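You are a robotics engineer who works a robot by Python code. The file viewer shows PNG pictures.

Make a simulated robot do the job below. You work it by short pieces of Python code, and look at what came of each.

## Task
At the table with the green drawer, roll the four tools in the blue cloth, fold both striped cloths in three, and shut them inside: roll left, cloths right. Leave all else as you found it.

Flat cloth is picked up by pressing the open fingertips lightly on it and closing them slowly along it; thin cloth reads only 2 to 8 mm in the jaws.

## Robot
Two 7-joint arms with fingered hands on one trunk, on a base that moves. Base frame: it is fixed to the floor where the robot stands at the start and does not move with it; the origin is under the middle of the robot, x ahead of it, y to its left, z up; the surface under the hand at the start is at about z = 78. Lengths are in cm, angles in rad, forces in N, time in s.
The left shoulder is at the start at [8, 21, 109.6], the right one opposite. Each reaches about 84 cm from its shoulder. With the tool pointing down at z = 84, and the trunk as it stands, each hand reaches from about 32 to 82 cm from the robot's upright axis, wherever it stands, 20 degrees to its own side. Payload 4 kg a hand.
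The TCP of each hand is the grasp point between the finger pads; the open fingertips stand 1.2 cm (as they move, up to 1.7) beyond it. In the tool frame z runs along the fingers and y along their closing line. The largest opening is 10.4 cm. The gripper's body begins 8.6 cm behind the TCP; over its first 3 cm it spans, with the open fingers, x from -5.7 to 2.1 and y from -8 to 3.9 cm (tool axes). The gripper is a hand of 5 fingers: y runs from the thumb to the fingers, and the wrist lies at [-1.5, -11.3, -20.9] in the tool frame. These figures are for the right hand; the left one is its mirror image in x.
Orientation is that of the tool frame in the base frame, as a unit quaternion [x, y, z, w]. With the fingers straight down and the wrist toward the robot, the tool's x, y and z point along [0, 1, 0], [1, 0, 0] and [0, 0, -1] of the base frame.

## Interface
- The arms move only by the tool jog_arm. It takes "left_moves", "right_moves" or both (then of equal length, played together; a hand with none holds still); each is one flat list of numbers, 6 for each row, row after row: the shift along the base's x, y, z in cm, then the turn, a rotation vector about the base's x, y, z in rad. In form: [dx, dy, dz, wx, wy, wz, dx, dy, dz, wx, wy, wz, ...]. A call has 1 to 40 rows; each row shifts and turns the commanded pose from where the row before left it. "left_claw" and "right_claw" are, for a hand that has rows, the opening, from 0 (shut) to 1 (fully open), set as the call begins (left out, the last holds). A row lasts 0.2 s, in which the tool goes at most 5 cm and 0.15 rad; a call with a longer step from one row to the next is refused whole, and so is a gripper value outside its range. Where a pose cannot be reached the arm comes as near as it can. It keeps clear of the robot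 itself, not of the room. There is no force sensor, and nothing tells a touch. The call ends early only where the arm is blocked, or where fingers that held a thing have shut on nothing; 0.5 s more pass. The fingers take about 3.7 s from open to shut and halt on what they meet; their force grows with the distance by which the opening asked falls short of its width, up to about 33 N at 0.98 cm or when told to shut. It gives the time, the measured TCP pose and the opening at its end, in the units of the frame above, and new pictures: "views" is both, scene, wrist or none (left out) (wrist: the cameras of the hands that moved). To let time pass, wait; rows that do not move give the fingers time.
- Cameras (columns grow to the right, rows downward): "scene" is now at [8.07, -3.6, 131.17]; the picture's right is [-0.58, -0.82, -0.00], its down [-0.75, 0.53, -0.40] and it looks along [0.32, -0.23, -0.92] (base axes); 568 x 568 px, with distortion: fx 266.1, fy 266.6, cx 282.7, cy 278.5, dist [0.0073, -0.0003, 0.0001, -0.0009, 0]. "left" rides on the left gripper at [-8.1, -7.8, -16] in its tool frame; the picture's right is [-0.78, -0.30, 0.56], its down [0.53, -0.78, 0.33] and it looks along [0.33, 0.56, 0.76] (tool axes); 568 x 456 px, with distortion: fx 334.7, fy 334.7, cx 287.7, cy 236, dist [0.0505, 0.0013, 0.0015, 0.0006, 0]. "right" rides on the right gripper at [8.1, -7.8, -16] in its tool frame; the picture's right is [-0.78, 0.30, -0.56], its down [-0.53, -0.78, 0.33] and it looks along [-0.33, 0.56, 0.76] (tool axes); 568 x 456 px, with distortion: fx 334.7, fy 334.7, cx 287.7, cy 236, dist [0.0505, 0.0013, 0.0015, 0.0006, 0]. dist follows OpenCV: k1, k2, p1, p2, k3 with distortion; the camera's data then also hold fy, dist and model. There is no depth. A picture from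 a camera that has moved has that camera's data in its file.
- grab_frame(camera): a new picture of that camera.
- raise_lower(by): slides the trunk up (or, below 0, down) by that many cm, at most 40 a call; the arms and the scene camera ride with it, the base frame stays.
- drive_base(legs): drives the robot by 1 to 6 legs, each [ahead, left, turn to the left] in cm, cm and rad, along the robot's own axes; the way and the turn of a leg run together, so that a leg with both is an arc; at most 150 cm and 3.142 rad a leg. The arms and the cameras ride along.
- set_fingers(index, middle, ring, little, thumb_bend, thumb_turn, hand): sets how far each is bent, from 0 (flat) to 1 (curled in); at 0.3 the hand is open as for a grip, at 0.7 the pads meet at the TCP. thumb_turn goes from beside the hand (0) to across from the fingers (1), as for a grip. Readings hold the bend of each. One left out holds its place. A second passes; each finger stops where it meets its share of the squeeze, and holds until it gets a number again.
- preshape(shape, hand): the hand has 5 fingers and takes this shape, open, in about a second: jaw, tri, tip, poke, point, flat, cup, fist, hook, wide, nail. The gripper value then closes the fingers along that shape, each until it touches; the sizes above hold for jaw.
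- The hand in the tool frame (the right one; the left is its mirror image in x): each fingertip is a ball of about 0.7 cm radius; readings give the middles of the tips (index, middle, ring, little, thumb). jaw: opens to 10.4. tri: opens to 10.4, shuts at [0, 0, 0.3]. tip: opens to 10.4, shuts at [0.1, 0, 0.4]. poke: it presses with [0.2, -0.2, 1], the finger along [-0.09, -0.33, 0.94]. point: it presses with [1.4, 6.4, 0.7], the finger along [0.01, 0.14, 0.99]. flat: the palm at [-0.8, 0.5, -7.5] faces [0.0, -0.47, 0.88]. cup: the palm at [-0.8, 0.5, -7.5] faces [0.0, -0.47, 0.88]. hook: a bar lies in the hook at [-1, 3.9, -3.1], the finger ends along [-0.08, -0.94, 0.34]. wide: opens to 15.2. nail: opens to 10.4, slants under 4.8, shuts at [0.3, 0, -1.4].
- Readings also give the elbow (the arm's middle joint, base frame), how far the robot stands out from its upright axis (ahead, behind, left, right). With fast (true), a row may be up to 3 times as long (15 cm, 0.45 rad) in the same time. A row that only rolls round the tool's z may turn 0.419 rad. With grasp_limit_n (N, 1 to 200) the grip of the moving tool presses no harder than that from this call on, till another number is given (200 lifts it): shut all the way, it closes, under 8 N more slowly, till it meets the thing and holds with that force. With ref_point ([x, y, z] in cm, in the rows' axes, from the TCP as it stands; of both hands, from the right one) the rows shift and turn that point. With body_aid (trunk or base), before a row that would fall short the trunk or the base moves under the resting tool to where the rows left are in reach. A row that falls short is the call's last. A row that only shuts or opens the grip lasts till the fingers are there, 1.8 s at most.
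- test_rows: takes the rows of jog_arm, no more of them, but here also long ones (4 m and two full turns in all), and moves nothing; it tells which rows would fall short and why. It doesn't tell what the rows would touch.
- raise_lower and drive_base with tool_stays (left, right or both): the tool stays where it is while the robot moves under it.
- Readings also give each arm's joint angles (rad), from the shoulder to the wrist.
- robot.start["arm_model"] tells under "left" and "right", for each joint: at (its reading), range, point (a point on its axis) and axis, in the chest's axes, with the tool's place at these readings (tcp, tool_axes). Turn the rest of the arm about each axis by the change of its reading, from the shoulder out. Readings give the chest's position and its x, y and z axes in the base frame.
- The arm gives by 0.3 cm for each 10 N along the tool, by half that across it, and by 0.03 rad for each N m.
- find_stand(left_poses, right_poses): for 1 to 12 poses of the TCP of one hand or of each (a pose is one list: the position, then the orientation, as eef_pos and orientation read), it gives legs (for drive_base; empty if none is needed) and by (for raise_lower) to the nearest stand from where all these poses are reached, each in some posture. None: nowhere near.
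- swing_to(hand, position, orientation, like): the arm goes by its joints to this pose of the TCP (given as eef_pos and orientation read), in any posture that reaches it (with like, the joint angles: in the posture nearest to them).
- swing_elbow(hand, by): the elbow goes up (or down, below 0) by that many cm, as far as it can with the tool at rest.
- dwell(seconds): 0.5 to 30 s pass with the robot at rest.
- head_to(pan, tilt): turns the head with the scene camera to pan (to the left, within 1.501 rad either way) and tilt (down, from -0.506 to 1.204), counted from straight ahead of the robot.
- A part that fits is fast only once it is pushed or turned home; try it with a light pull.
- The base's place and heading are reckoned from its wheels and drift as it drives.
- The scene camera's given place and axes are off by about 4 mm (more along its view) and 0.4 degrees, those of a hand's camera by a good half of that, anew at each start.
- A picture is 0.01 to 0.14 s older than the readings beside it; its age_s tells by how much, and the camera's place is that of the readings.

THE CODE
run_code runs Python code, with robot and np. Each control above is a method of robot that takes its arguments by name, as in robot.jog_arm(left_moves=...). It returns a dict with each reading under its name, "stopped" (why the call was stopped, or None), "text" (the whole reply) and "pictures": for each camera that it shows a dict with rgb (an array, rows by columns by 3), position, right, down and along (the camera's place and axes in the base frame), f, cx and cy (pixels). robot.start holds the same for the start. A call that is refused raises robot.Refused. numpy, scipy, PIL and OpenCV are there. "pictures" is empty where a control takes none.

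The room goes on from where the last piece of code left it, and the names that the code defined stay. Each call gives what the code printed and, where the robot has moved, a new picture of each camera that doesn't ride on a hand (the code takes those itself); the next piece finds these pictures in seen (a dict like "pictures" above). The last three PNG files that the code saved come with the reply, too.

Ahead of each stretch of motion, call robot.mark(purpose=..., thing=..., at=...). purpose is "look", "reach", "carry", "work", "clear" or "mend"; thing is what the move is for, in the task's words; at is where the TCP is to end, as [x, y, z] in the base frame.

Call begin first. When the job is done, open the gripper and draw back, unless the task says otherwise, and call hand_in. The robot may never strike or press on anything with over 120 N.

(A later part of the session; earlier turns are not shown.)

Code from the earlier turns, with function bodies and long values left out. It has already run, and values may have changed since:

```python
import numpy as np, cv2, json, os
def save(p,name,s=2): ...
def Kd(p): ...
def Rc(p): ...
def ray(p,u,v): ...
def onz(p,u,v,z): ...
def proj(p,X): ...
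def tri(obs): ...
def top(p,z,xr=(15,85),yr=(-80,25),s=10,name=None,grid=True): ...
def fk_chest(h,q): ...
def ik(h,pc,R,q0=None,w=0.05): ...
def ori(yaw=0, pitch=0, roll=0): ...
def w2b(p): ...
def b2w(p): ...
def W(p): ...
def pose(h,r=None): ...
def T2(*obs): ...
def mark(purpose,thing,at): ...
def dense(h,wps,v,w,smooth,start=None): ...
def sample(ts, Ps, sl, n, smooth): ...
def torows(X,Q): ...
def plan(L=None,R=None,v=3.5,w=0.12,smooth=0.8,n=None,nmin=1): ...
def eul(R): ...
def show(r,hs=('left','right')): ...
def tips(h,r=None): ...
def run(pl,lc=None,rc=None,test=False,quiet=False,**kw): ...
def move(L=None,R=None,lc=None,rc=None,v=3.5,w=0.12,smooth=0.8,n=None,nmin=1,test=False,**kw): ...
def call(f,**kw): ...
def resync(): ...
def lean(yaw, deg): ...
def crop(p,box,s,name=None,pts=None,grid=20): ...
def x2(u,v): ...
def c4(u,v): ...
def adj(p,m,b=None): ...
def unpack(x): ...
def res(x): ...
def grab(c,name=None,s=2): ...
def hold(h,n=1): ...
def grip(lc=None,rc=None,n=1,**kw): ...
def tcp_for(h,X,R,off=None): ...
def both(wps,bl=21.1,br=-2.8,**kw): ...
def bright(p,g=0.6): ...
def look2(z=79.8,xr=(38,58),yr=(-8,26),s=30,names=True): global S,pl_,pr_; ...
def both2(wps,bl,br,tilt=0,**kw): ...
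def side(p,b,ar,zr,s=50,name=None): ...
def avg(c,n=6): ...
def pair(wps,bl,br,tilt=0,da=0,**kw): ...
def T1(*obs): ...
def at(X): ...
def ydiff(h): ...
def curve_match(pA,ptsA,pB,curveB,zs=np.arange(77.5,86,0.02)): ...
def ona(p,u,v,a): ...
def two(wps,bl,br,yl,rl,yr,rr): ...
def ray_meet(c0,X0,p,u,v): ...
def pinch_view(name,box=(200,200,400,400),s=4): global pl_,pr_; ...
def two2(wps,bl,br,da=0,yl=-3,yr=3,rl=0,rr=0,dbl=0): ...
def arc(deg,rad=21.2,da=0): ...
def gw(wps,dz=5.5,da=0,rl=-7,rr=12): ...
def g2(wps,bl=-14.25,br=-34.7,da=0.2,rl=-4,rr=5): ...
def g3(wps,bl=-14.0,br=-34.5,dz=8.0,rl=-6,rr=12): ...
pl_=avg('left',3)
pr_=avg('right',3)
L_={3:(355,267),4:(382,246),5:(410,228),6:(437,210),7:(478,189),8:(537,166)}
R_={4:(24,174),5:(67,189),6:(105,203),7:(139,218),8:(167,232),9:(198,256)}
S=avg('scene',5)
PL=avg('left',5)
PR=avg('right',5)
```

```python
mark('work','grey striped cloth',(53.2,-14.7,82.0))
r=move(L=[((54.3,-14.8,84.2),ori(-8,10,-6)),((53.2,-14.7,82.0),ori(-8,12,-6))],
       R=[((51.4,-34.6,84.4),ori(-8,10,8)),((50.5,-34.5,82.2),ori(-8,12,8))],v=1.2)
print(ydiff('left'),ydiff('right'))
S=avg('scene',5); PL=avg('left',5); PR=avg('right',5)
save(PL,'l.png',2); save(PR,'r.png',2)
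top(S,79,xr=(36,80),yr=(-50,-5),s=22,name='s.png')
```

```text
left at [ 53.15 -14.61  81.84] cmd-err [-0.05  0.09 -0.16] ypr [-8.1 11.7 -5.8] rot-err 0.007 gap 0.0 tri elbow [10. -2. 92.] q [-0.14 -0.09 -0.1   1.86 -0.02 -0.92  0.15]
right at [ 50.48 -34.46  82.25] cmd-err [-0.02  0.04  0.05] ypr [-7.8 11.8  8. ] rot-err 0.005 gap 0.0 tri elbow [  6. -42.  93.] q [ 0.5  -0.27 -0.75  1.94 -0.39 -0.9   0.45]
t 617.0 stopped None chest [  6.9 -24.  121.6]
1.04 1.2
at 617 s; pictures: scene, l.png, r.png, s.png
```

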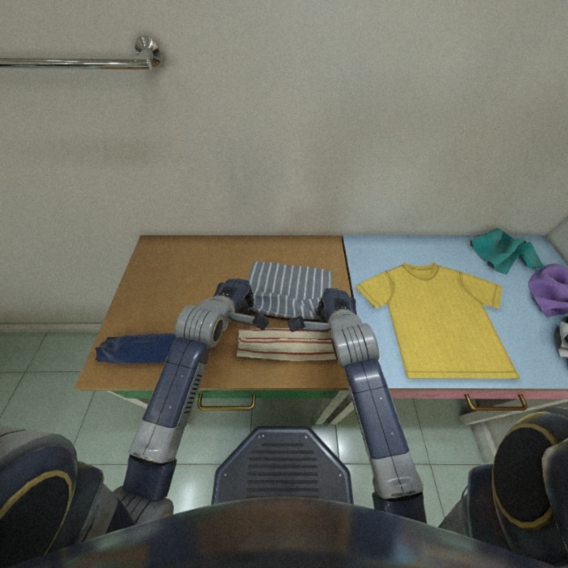

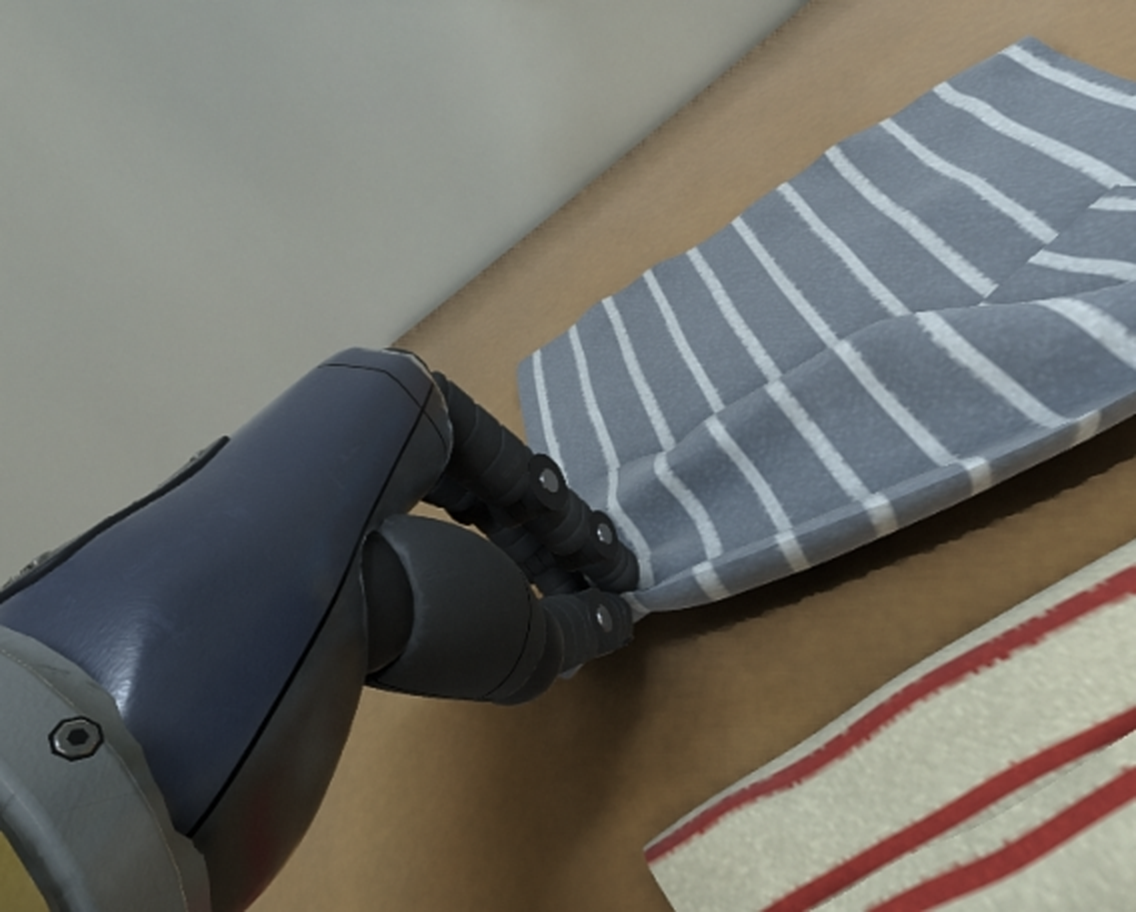

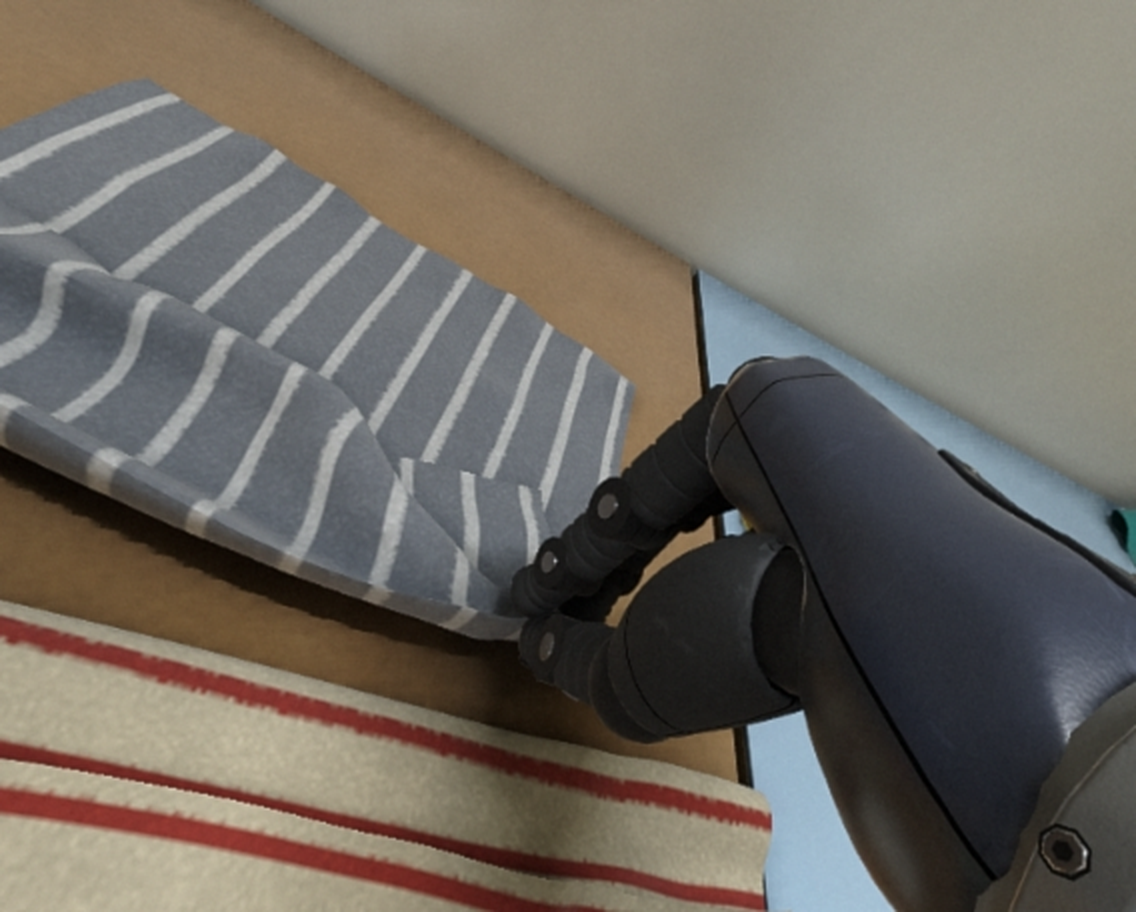

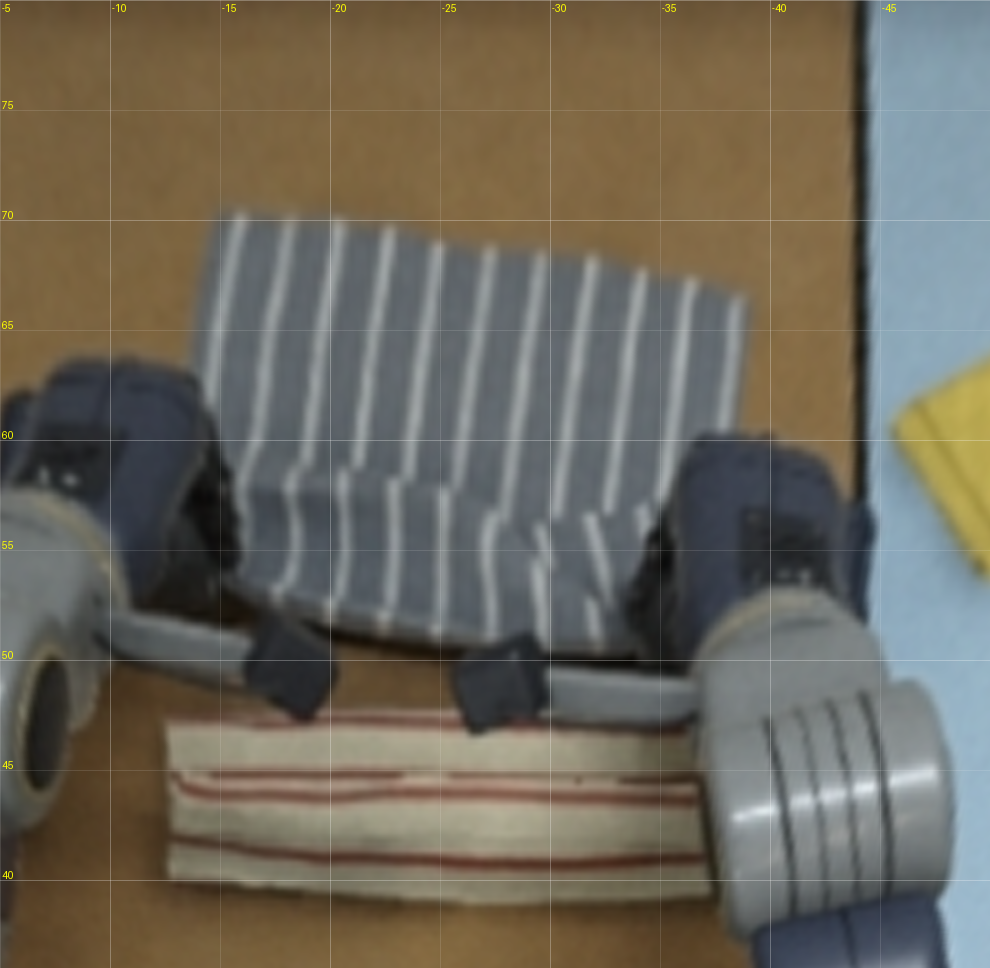

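```python
def h2(u,v): return (u/2-0.25,v/2-0.25)
BL=[(537,352),(573,326),(608,298),(647,272),(692,250),(736,219),(783,185),(831,148),(884,121),(939,85),(1008,48)]
BR=[(172,97),(228,130),(279,152),(330,185),(373,219),(421,248),(467,272),(511,296),(549,326),(586,349),(624,378)]
for i,(l,r_) in enumerate(zip(BL,BR)): print('B',i+1,T1((PL,*h2(*l)),(PR,*h2(*r_))))
TL={2:(613,468),3:(660,455),4:(712,420),5:(775,383),6:(840,343),7:(925,313),9:(1035,258),10:(1097,203)}
TR=[(525,487),(467,474),(407,460),(355,410),(297,367),(228,330),(155,293),(75,263),(40,230)]
for k,l in TL.items():
    best=sorted([(max(T1((PL,*h2(*l)),(PR,*h2(*r_)))[1]),j) for j,r_ in enumerate(TR)])[:3]
    print('T',k,[(j,T1((PL,*h2(*l)),(PR,*h2(*TR[j])))) for e,j in best])
FL=[(705,575),(790,548),(878,508),(975,472),(1085,422)]
FR=[(460,618),(377,595),(293,565),(200,515),(105,465),(5,405)]
for k,l in enumerate(FL):
    print('F',k+3,[(j,T1((PL,*h2(*l)),(PR,*h2(*FR[j])))) for j in range(len(FR)) if max(T1((PL,*h2(*l)),(PR,*h2(*FR[j])))[1])<6])
crop(PL,(270,60,568,330),4,'l.png'); crop(PR,(0,70,300,340),4,'r.png')
```

```text
B 1 (array([ 70.61, -15.94,  78.27]), [[-0.0, -0.0], [-0.0, 0.0]])
B 2 (array([ 70.42, -18.22,  78.27]), [[0.2, 0.2], [0.1, -0.3]])
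B 3 (array([ 69.87, -20.42,  78.76]), [[-0.3, -0.4], [-0.2, 0.6]])
B 4 (array([ 70.06, -22.68,  78.41]), [[-0.0, -0.1], [-0.0, 0.1]])
B 5 (array([ 69.28, -24.9 ,  78.36]), [[-0.1, -0.1], [-0.1, 0.1]])
B 6 (array([ 69.21, -27.3 ,  78.23]), [[0.2, 0.2], [0.1, -0.2]])
B 7 (array([ 68.73, -29.63,  78.49]), [[-0.0, -0.1], [-0.0, 0.0]])
B 8 (array([ 68.4 , -31.95,  78.68]), [[0.2, 0.3], [0.1, -0.3]])
B 9 (array([ 68.25, -34.31,  78.21]), [[0.2, 0.3], [0.1, -0.3]])
B 10 (array([ 67.45, -36.35,  78.51]), [[0.2, 0.3], [0.1, -0.3]])
B 11 (array([ 66.47, -38.55,  78.62]), [[0.0, 0.0], [0.0, -0.1]])
T 2 [(0, (array([ 28.17, -21.88, 110.08]), [[-10306.2, -10233.8], [-10262.2, -10243.2]])), (1, (array([ 25.4 , -22.53, 113.18]), [[-10306.2, -10233.8], [-10233.2, -10236.8]])), (2, (array([ 21.83, -23.53, 117.2 ]), [[-10306.2, -10233.8], [-10203.2, -10229.8]]))]
T 3 [(0, (array([ 25.55, -20.78, 113.21]), [[-10329.8, -10227.2], [-10262.2, -10243.2]])), (1, (array([ 21.03, -21.27, 118.31]), [[-10329.8, -10227.2], [-10233.2, -10236.8]])), (2, (array([ 14.6 , -22.26, 125.62]), [[-10329.8, -10227.2], [-10203.2, -10229.8]]))]
T 4 [(0, (array([ 20.13, -18.46, 119.01]), [[-10355.8, -10209.8], [-10262.2, -10243.2]])), (1, (array([ 11.88, -18.35, 128.25]), [[-10355.8, -10209.8], [-10233.2, -10236.8]])), (2, (array([  8.87, -19.86, 131.96]), [[-10355.8, -10209.8], [-10203.2, -10229.8]]))]
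T 5 [(0, (array([  6.67, -12.66, 133.67]), [[-10387.2, -10191.2], [-10262.2, -10243.2]])), (1, (array([ -4.29, -12.12, 146.16]), [[-10387.2, -10191.2], [-10233.2, -10236.8]])), (8, (array([ 50.39, -21.54,  87.41]), [[-2.6, -4.0], [-2.5, 4.8]]))]
T 6 [(0, (array([-30.98,   4.6 , 174.65]), [[-10419.8, -10171.2], [-10262.2, -10243.2]])), (8, (array([ 48.85, -22.36,  88.9 ]), [[-3.3, -5.0], [-3.0, 5.8]])), (6, (array([ 50.9 , -23.1 ,  86.66]), [[-1.7, -2.5], [-1.4, 2.8]]))]
T 7 [(8, (array([ 47.55, -22.99,  89.99]), [[-6.4, -10.3], [-6.5, 11.1]])), (6, (array([ 48.97, -23.75,  88.37]), [[-4.8, -7.6], [-4.4, 7.9]])), (7, (array([ 47.93, -23.21,  89.44]), [[-4.5, -6.8], [-4.0, 7.4]]))]
T 9 [(8, (array([ 46.42, -23.58,  91.04]), [[-8.8, -14.2], [-8.7, 14.3]])), (6, (array([ 47.38, -24.31,  89.91]), [[-7.2, -11.3], [-6.4, 11.1]])), (7, (array([ 46.68, -23.8 ,  90.64]), [[-6.9, -10.4], [-6.1, 10.7]]))]
T 10 [(8, (array([ 45.97, -23.87,  91.6 ]), [[-7.9, -11.9], [-6.7, 12.1]])), (6, (array([ 46.76, -24.58,  90.66]), [[-6.1, -9.0], [-4.7, 8.9]])), (7, (array([ 46.17, -24.08,  91.26]), [[-5.7, -8.1], [-4.4, 8.3]]))]
Traceback (most recent call last):
  File "code223", line 13, in <module>
    print('F',k+3,[(j,T1((PL,*h2(*l)),(PR,*h2(*FR[j])))) for j in range(len(FR)) if max(T1((PL,*h2(*l)),(PR,*h2(*FR[j])))[1])<6])
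                                                                                    ^^^^^^^^^^^^^^^^^^^^^^^^^^^^^^^^^^^^^^^^^^^
TypeError: '<' not supported between instances of 'list' and 'int'
at 617 s; pictures: none, as the robot has not moved
```

```python
def err(l,r_):
    X,e=T1((PL,*h2(*l)),(PR,*h2(*r_))); return float(np.abs(e).max()),X
for k,l in TL.items():
    c=sorted([(err(l,r_)[0],j,err(l,r_)[1].tolist()) for j,r_ in enumerate(TR)])[:2]
    print('T',k,c)
for k,l in enumerate(FL):
    c=sorted([(err(l,r_)[0],j,err(l,r_)[1].tolist()) for j,r_ in enumerate(FR)])[:3]
    print('F',k+3,c)
crop(PL,(270,60,568,330),4,'l.png'); crop(PR,(0,70,300,340),4,'r.png')
```

```text
T 2 [(1.4, 8, [59.88, -16.57, 78.54]), (4.6, 6, [76.0, -14.02, 62.39])]
T 3 [(0.2, 6, [64.96, -17.99, 72.66]), (0.6, 7, [57.88, -18.47, 79.72])]
T 4 [(0.3, 7, [53.89, -20.41, 83.73]), (0.5, 6, [57.71, -20.64, 79.93])]
T 5 [(0.6, 5, [57.06, -22.94, 80.32]), (1.1, 4, [63.81, -24.36, 73.15])]
T 6 [(0.2, 4, [56.63, -25.16, 80.49]), (1.5, 5, [53.1, -23.89, 84.31])]
T 7 [(0.5, 0, [113.24, -57.93, 16.04]), (0.9, 3, [55.46, -27.25, 80.81])]
T 9 [(0.1, 1, [57.26, -31.95, 77.92]), (2.1, 2, [53.32, -29.05, 82.28])]
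T 10 [(0.3, 0, [57.71, -34.38, 77.95]), (1.8, 3, [49.56, -27.15, 87.24])]
F 3 [(2.9, 5, [56.92, -16.91, 73.17]), (8.9, 4, [67.83, -15.25, 55.72]), (52.7, 3, [54.38, -20.67, 75.66])]
F 4 [(2.5, 4, [56.02, -20.33, 72.88]), (2.6, 5, [51.42, -20.11, 80.72]), (6.5, 3, [67.53, -21.07, 53.57])]
F 5 [(0.1, 4, [50.87, -22.47, 80.7]), (3.5, 3, [55.2, -23.81, 73.09]), (5.1, 5, [48.61, -21.79, 84.77])]
F 6 [(0.5, 3, [50.46, -24.79, 80.46]), (3.3, 0, [201.61, -110.18, -186.0]), (3.3, 2, [55.04, -27.46, 71.89])]
F 7 [(0.3, 0, [65.75, -40.5, 52.08]), (1.0, 2, [50.06, -27.31, 80.29]), (1.1, 1, [54.16, -30.8, 72.79])]
at 617 s; pictures: l.png, r.png
```

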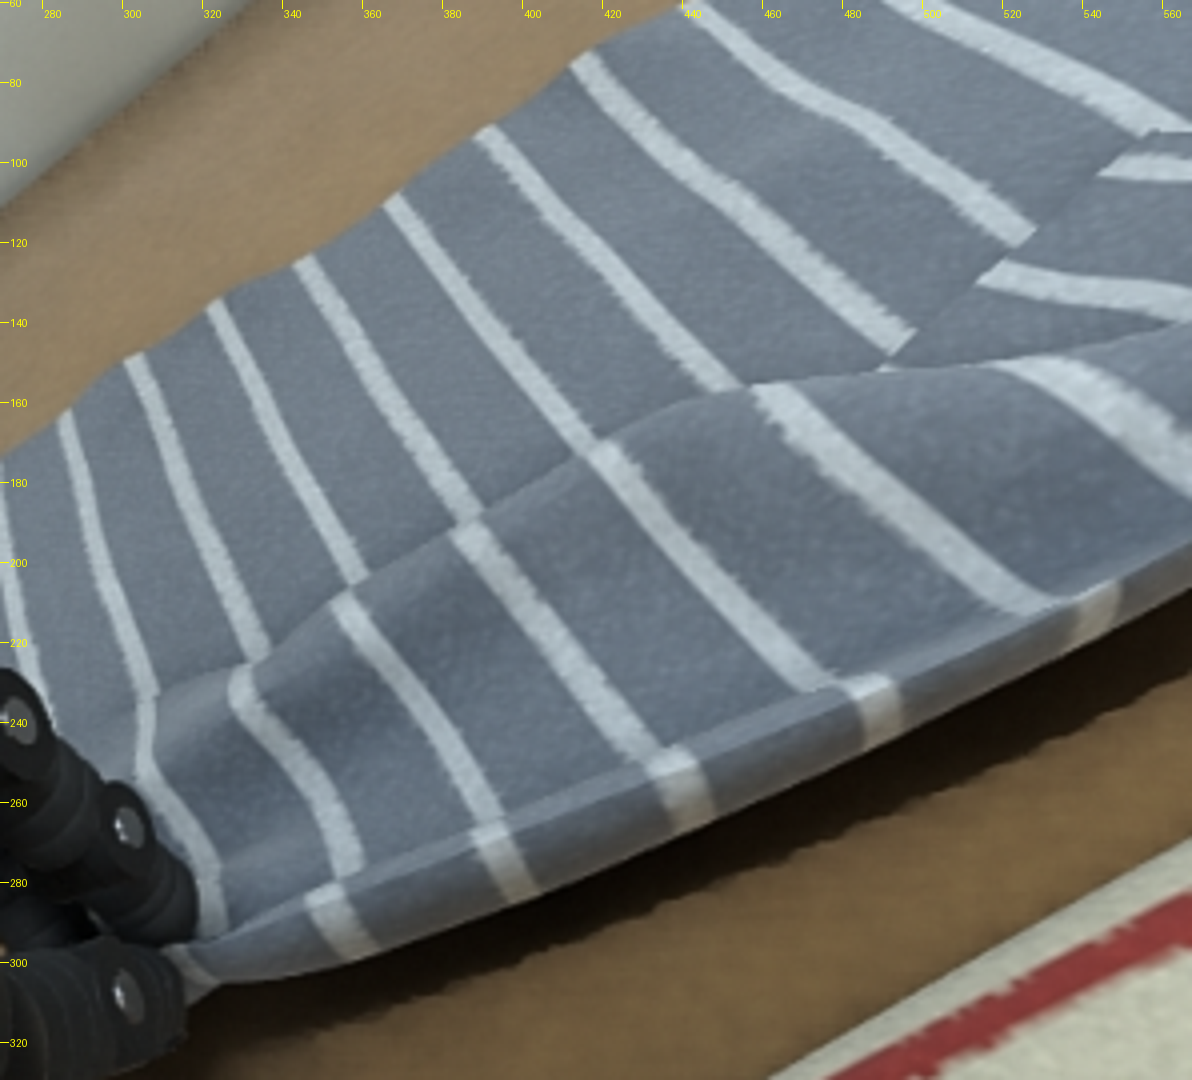

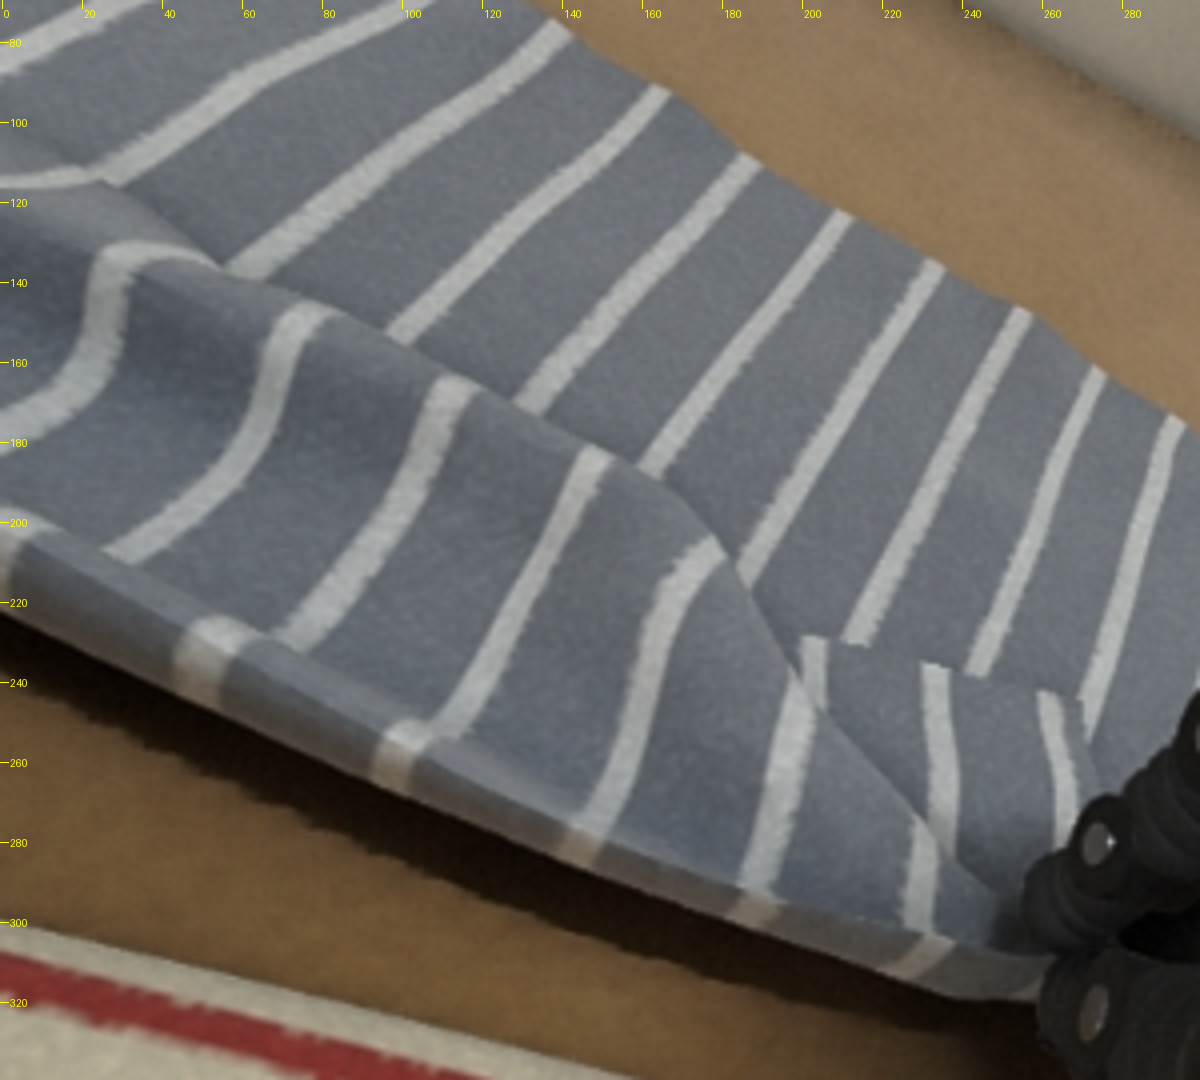

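```python
mark('work','grey striped cloth',(55.6,-14.6,92.0))
r=move(L=[((53.6,-14.6,86.5),ori(-4,7,-6)),((55.6,-14.6,92.0),ori(0,0,-6))],
       R=[((52.3,-34.55,86.8),ori(-4,7,8)),((55.6,-34.6,92.3),ori(0,0,8))],v=1.5)
print(ydiff('left'),ydiff('right'))
S=avg('scene',5); PL=avg('left',5); PR=avg('right',5)
save(PL,'l.png',2); save(PR,'r.png',2)
top(S,78.3,xr=(36,80),yr=(-50,-5),s=22,name='s.png')
```

```text
left at [ 55.56 -14.62  91.88] cmd-err [-0.04 -0.02 -0.12] ypr [ 0.1 -0.  -6. ] rot-err 0.002 gap 0.0 tri elbow [23. -4. 93.] q [-0.16  0.33 -0.12  1.9  -0.06 -1.58  0.3 ]
right at [ 55.54 -34.62  92.33] cmd-err [-0.06 -0.02  0.03] ypr [ 0.1 -0.1  7.8] rot-err 0.004 gap 0.0 tri elbow [ 24. -51.  94.] q [ 0.41  0.42 -0.74  1.92  0.15 -1.57  0.48]
t 619.2 stopped None chest [  7.  -24.1 121.6]
1.14 1.2
at 620 s; pictures: scene, l.png, r.png, s.png
```

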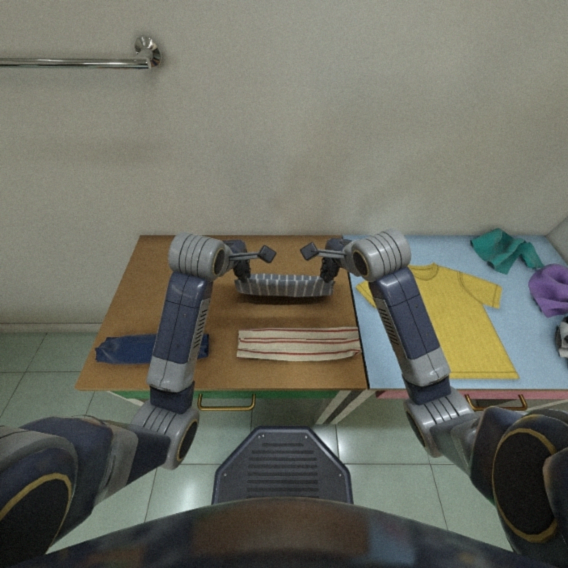

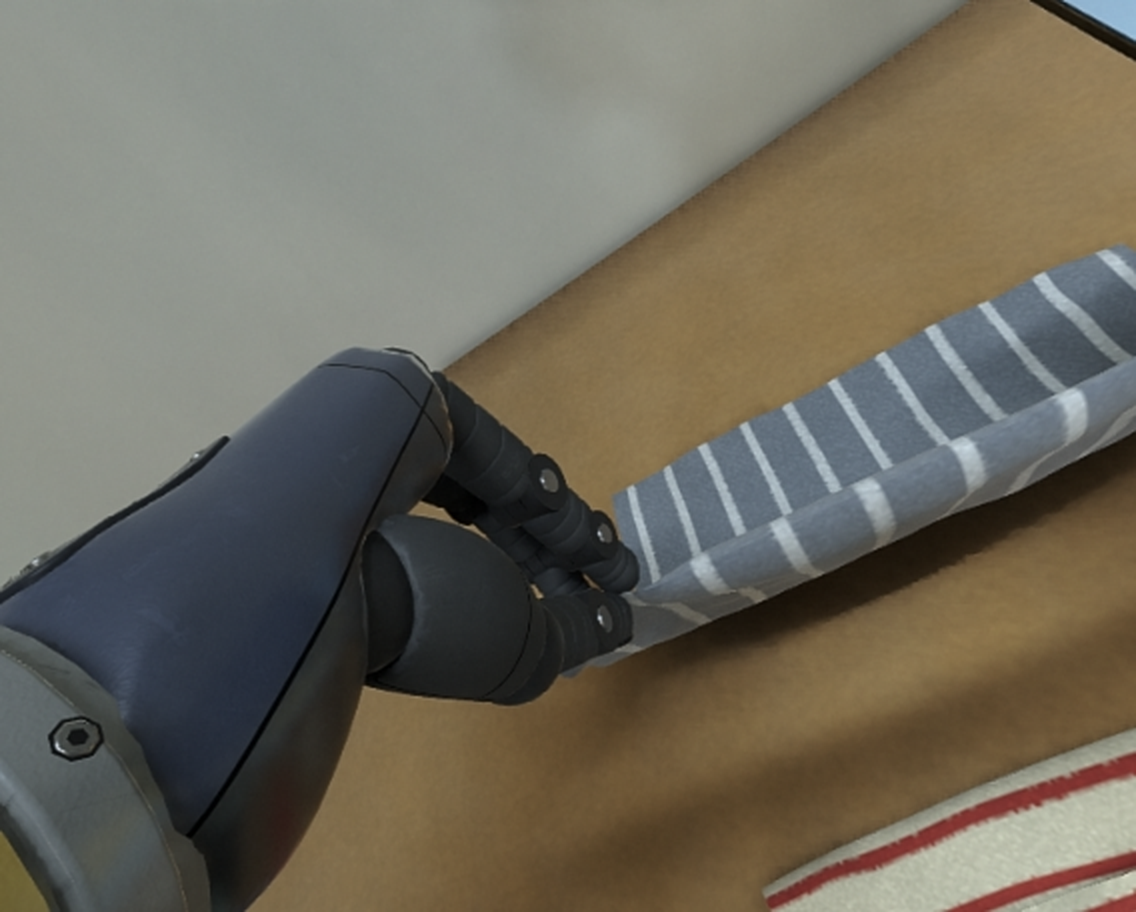

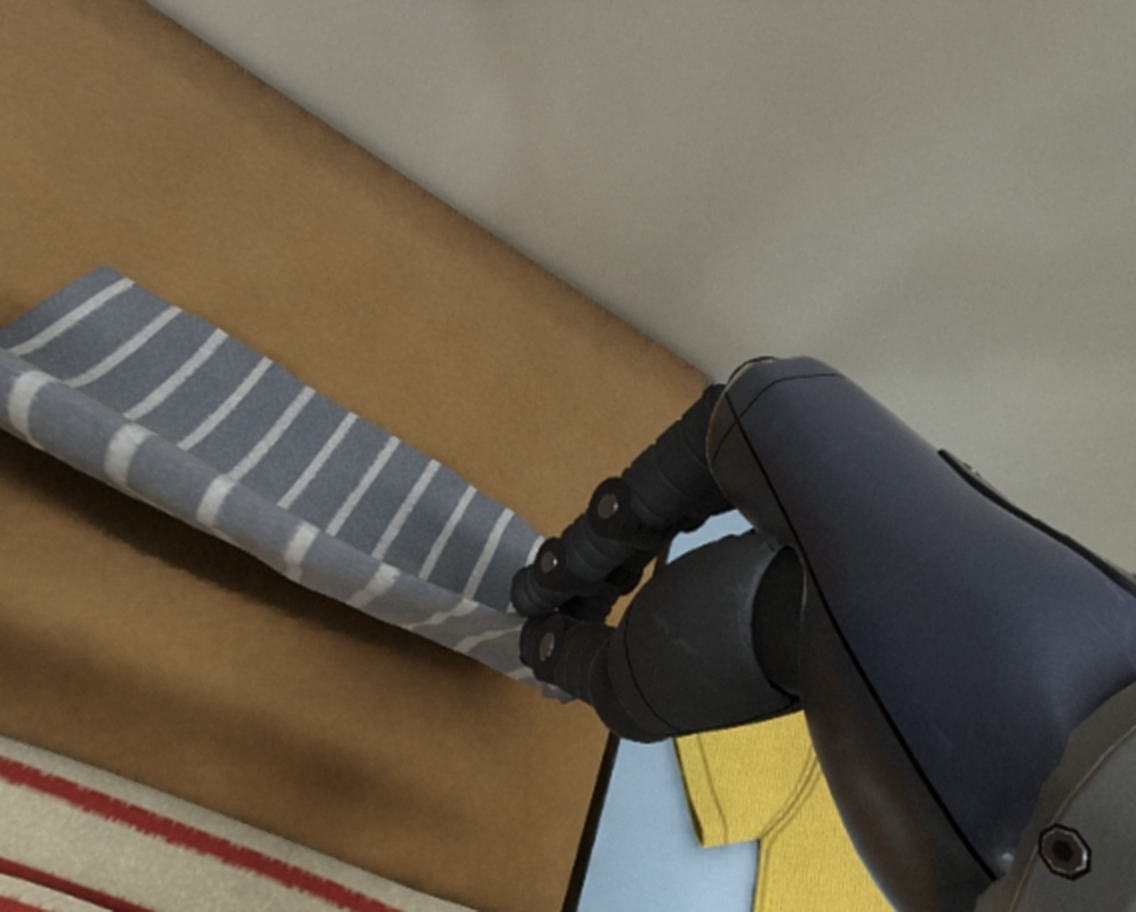

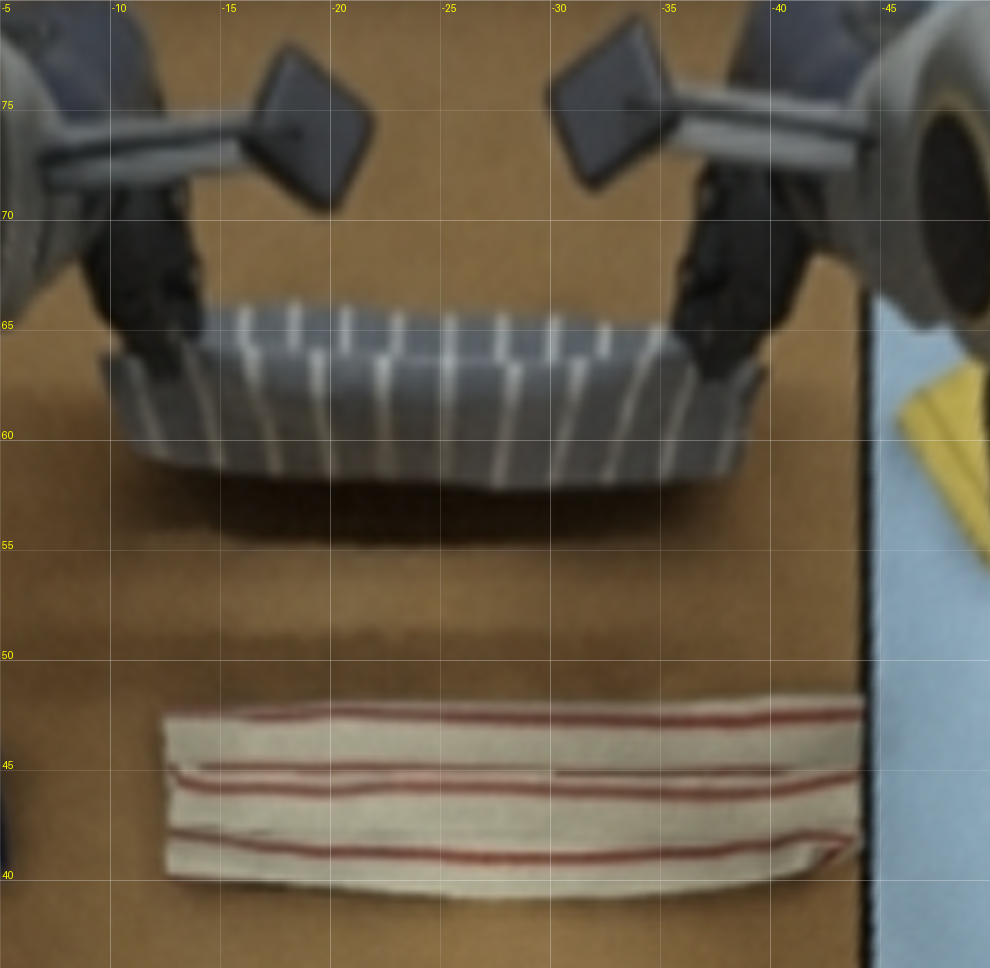

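```python
BL=[(630,487),(668,468),(701,444),(744,423),(786,404),(833,381),(880,354),(930,326),(983,303),(1039,274),(1104,250)]
BR=[(128,280),(176,308),(222,331),(267,360),(310,388),(353,415),(395,438),(435,461),(473,487),(510,511),(542,538)]
for i,(l,r_) in enumerate(zip(BL,BR)): print('B',i+1,err(l,r_))
FL=[(698,557),(778,522),(863,481),(958,440),(1067,392)]
FR=[(40,378),(140,428),(227,478),(310,527),(392,567),(470,602)]
for k,l in enumerate(FL):
    c=sorted([(err(l,r_)[0],j,err(l,r_)[1].tolist()) for j,r_ in enumerate(FR)])[:2]
    print('F',k+3,c)
crop(S,(215,255,355,325),8,'s.png')
```

```text
B 1 (0.2, array([ 66.12, -13.96,  78.35]))
B 2 (0.5, array([ 65.87, -16.3 ,  78.57]))
B 3 (0.1, array([ 66.01, -18.42,  78.63]))
B 4 (0.1, array([ 65.69, -20.82,  78.84]))
B 5 (0.0, array([ 65.76, -23.04,  78.31]))
B 6 (0.1, array([ 65.56, -25.45,  78.35]))
B 7 (0.0, array([ 65.41, -27.8 ,  78.61]))
B 8 (0.1, array([ 65.19, -30.09,  78.92]))
B 9 (0.1, array([ 65.22, -32.5 ,  78.37]))
B 10 (0.3, array([ 65.05, -34.84,  78.39]))
B 11 (0.2, array([ 64.37, -36.96,  78.68]))
F 3 [(3.0, 0, [58.41, -16.55, 82.92]), (4.8, 1, [66.86, -13.12, 62.61])]
F 4 [(0.1, 0, [54.94, -20.35, 91.02]), (1.5, 1, [58.27, -20.03, 82.9])]
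F 5 [(0.5, 1, [54.87, -22.76, 91.06]), (2.1, 0, [53.13, -22.35, 95.34])]
F 6 [(0.7, 2, [54.66, -25.13, 91.15]), (2.3, 3, [57.68, -26.95, 83.23])]
F 7 [(0.4, 3, [54.42, -27.55, 91.29]), (0.8, 4, [57.48, -30.42, 83.48])]
at 620 s; pictures: s.png
```

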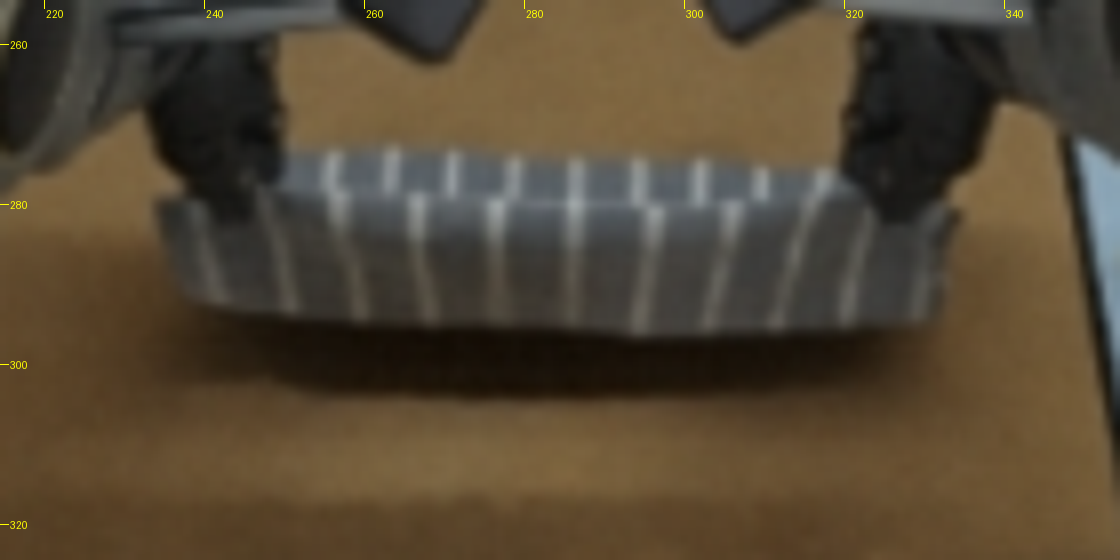

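```python
mark('work','grey striped cloth',(51.4,-14.6,91.6))
r=move(L=[((51.2,-14.6,91.6),ori(0,0,-6))],R=[((51.7,-34.6,91.9),ori(0,0,8))],v=1.3)
print(ydiff('left'),ydiff('right'))
S=avg('scene',5); PL=avg('left',5); PR=avg('right',5)
A=top(PL,78.4,xr=(46,70),yr=(-42,-8),s=30); B=top(PR,78.4,xr=(46,70),yr=(-42,-8),s=30)
A.save('l.png'); B.save('r.png')
top(S,78.3,xr=(36,76),yr=(-50,-5),s=22,name='s.png')
```

```text
left at [ 51.16 -14.54  91.47] cmd-err [-0.04  0.06 -0.13] ypr [ 0.1  0.  -5.9] rot-err 0.002 gap 0.0 tri elbow [19. -3. 92.] q [-0.18  0.2  -0.14  2.05 -0.09 -1.6   0.33]
right at [ 51.68 -34.68  91.93] cmd-err [-0.02 -0.08  0.03] ypr [0.1 0.1 7.9] rot-err 0.003 gap 0.0 tri elbow [ 20. -49.  92.] q [ 0.45  0.28 -0.77  2.05  0.08 -1.6   0.44]
t 621.3 stopped None chest [  6.9 -24.  121.6]
1.14 1.2
at 622 s; pictures: scene, l.png, r.png, s.png
```

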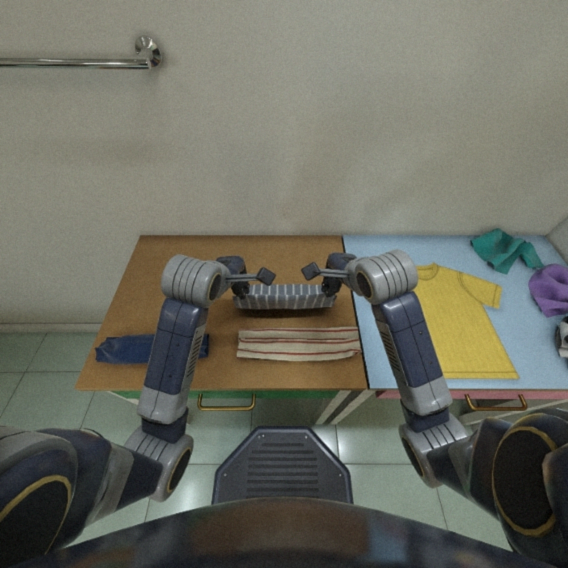

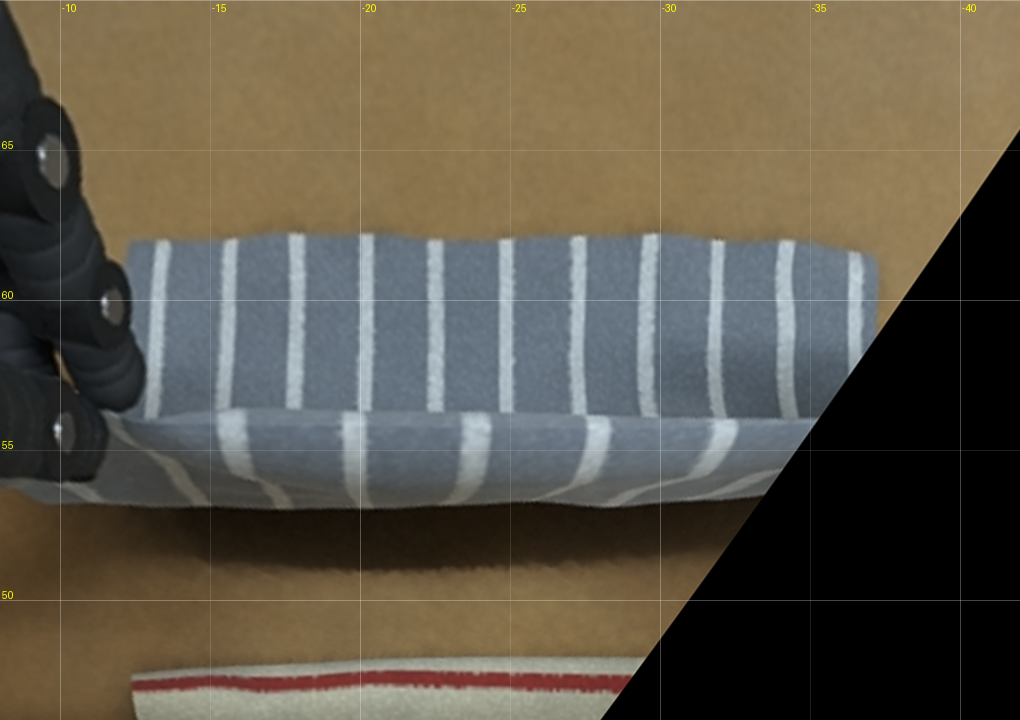

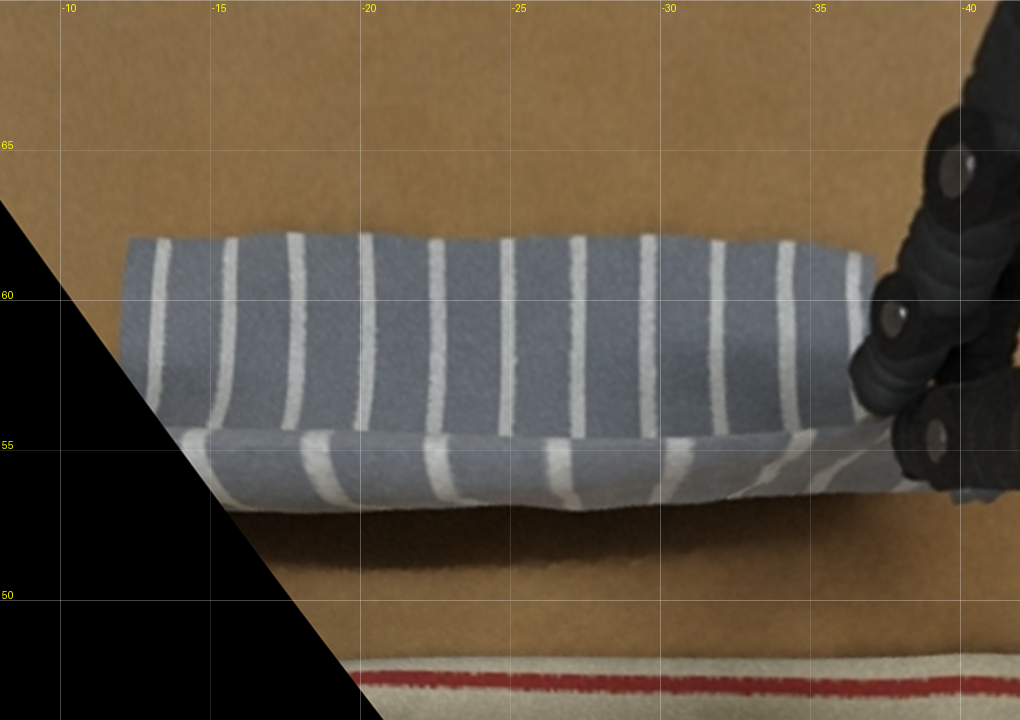

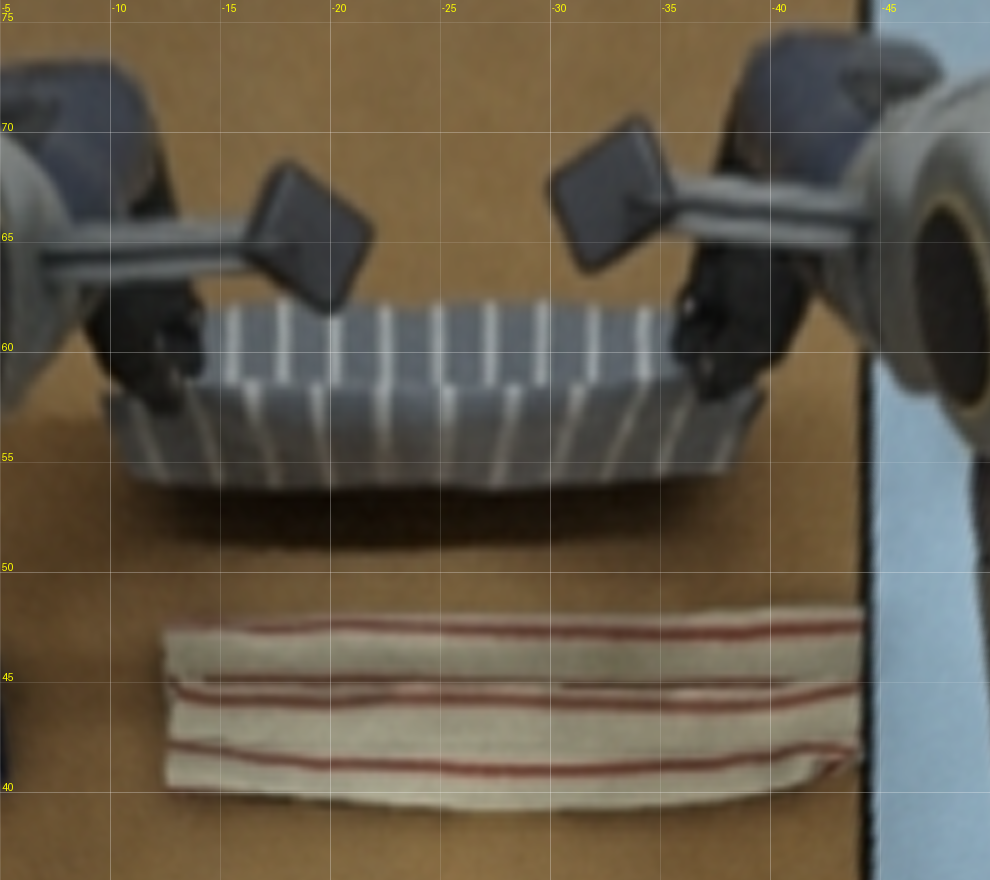

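```python
wps=[(52.8,90.3,-2),(54.8,88.9,-7),(57.3,87.5,-14),(59.7,85.4,-21),(61.6,82.5,-27),(62.3,80.4,-30)]
Lw,Rw=g2(wps,bl=-14.6,br=-34.6,da=0.0,rl=-6,rr=8)
Rw=[((p[0],p[1],p[2]+0.15),R_) for p,R_ in Rw]
r=move(L=Lw,R=Rw,v=1.3,test=True)
```

```text
15 rows: every row is in reach
left fingertips at the last pose, as now bent (base frame): [[53.4, -35.7, 79.9], [53.8, -34.0, 79.7], [57.4, -32.9, 85.8], [58.0, -31.8, 86.2], [52.7, -34.6, 80.4]]
right fingertips at the last pose, as now bent (base frame): [[46.8, -52.7, 80.5], [46.4, -54.3, 80.2], [48.5, -57.8, 86.0], [48.2, -59.0, 86.4], [45.7, -53.3, 80.9]]
at 622 s; pictures: scene
```

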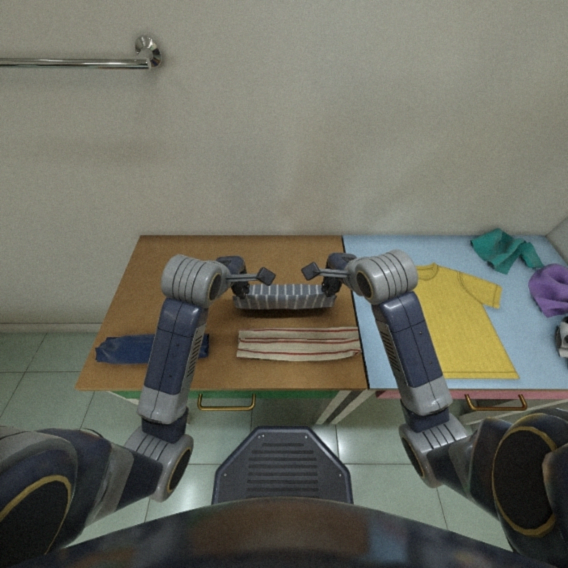

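```python
mark('work','grey striped cloth',(62.3,-14.6,80.4))
r=move(L=Lw,R=Rw,v=1.3)
print(ydiff('left'),ydiff('right'))
S=avg('scene',5); PL=avg('left',5); PR=avg('right',5)
save(PL,'l.png',2); save(PR,'r.png',2)
top(S,79,xr=(36,76),yr=(-50,-5),s=22,name='s.png')
```

```text
left at [ 62.33 -14.62  80.28] cmd-err [ 0.03 -0.02 -0.12] ypr [  0.1 -30.1  -5.9] rot-err 0.003 gap 0.0 tri elbow [34. -5. 98.] q [-0.13  0.75 -0.05  0.95  0.12 -1.55  0.19]
right at [ 62.35 -34.64  80.57] cmd-err [ 0.05 -0.04  0.02] ypr [  0.2 -30.3   8.3] rot-err 0.008 gap 0.0 tri elbow [ 35. -50. 100.] q [ 0.18  0.81 -0.63  0.95  0.54 -1.49  0.33]
t 624.9 stopped None chest [  7.1 -24.1 121.7]
1.04 1.01
at 625 s; pictures: scene, l.png, r.png, s.png
```

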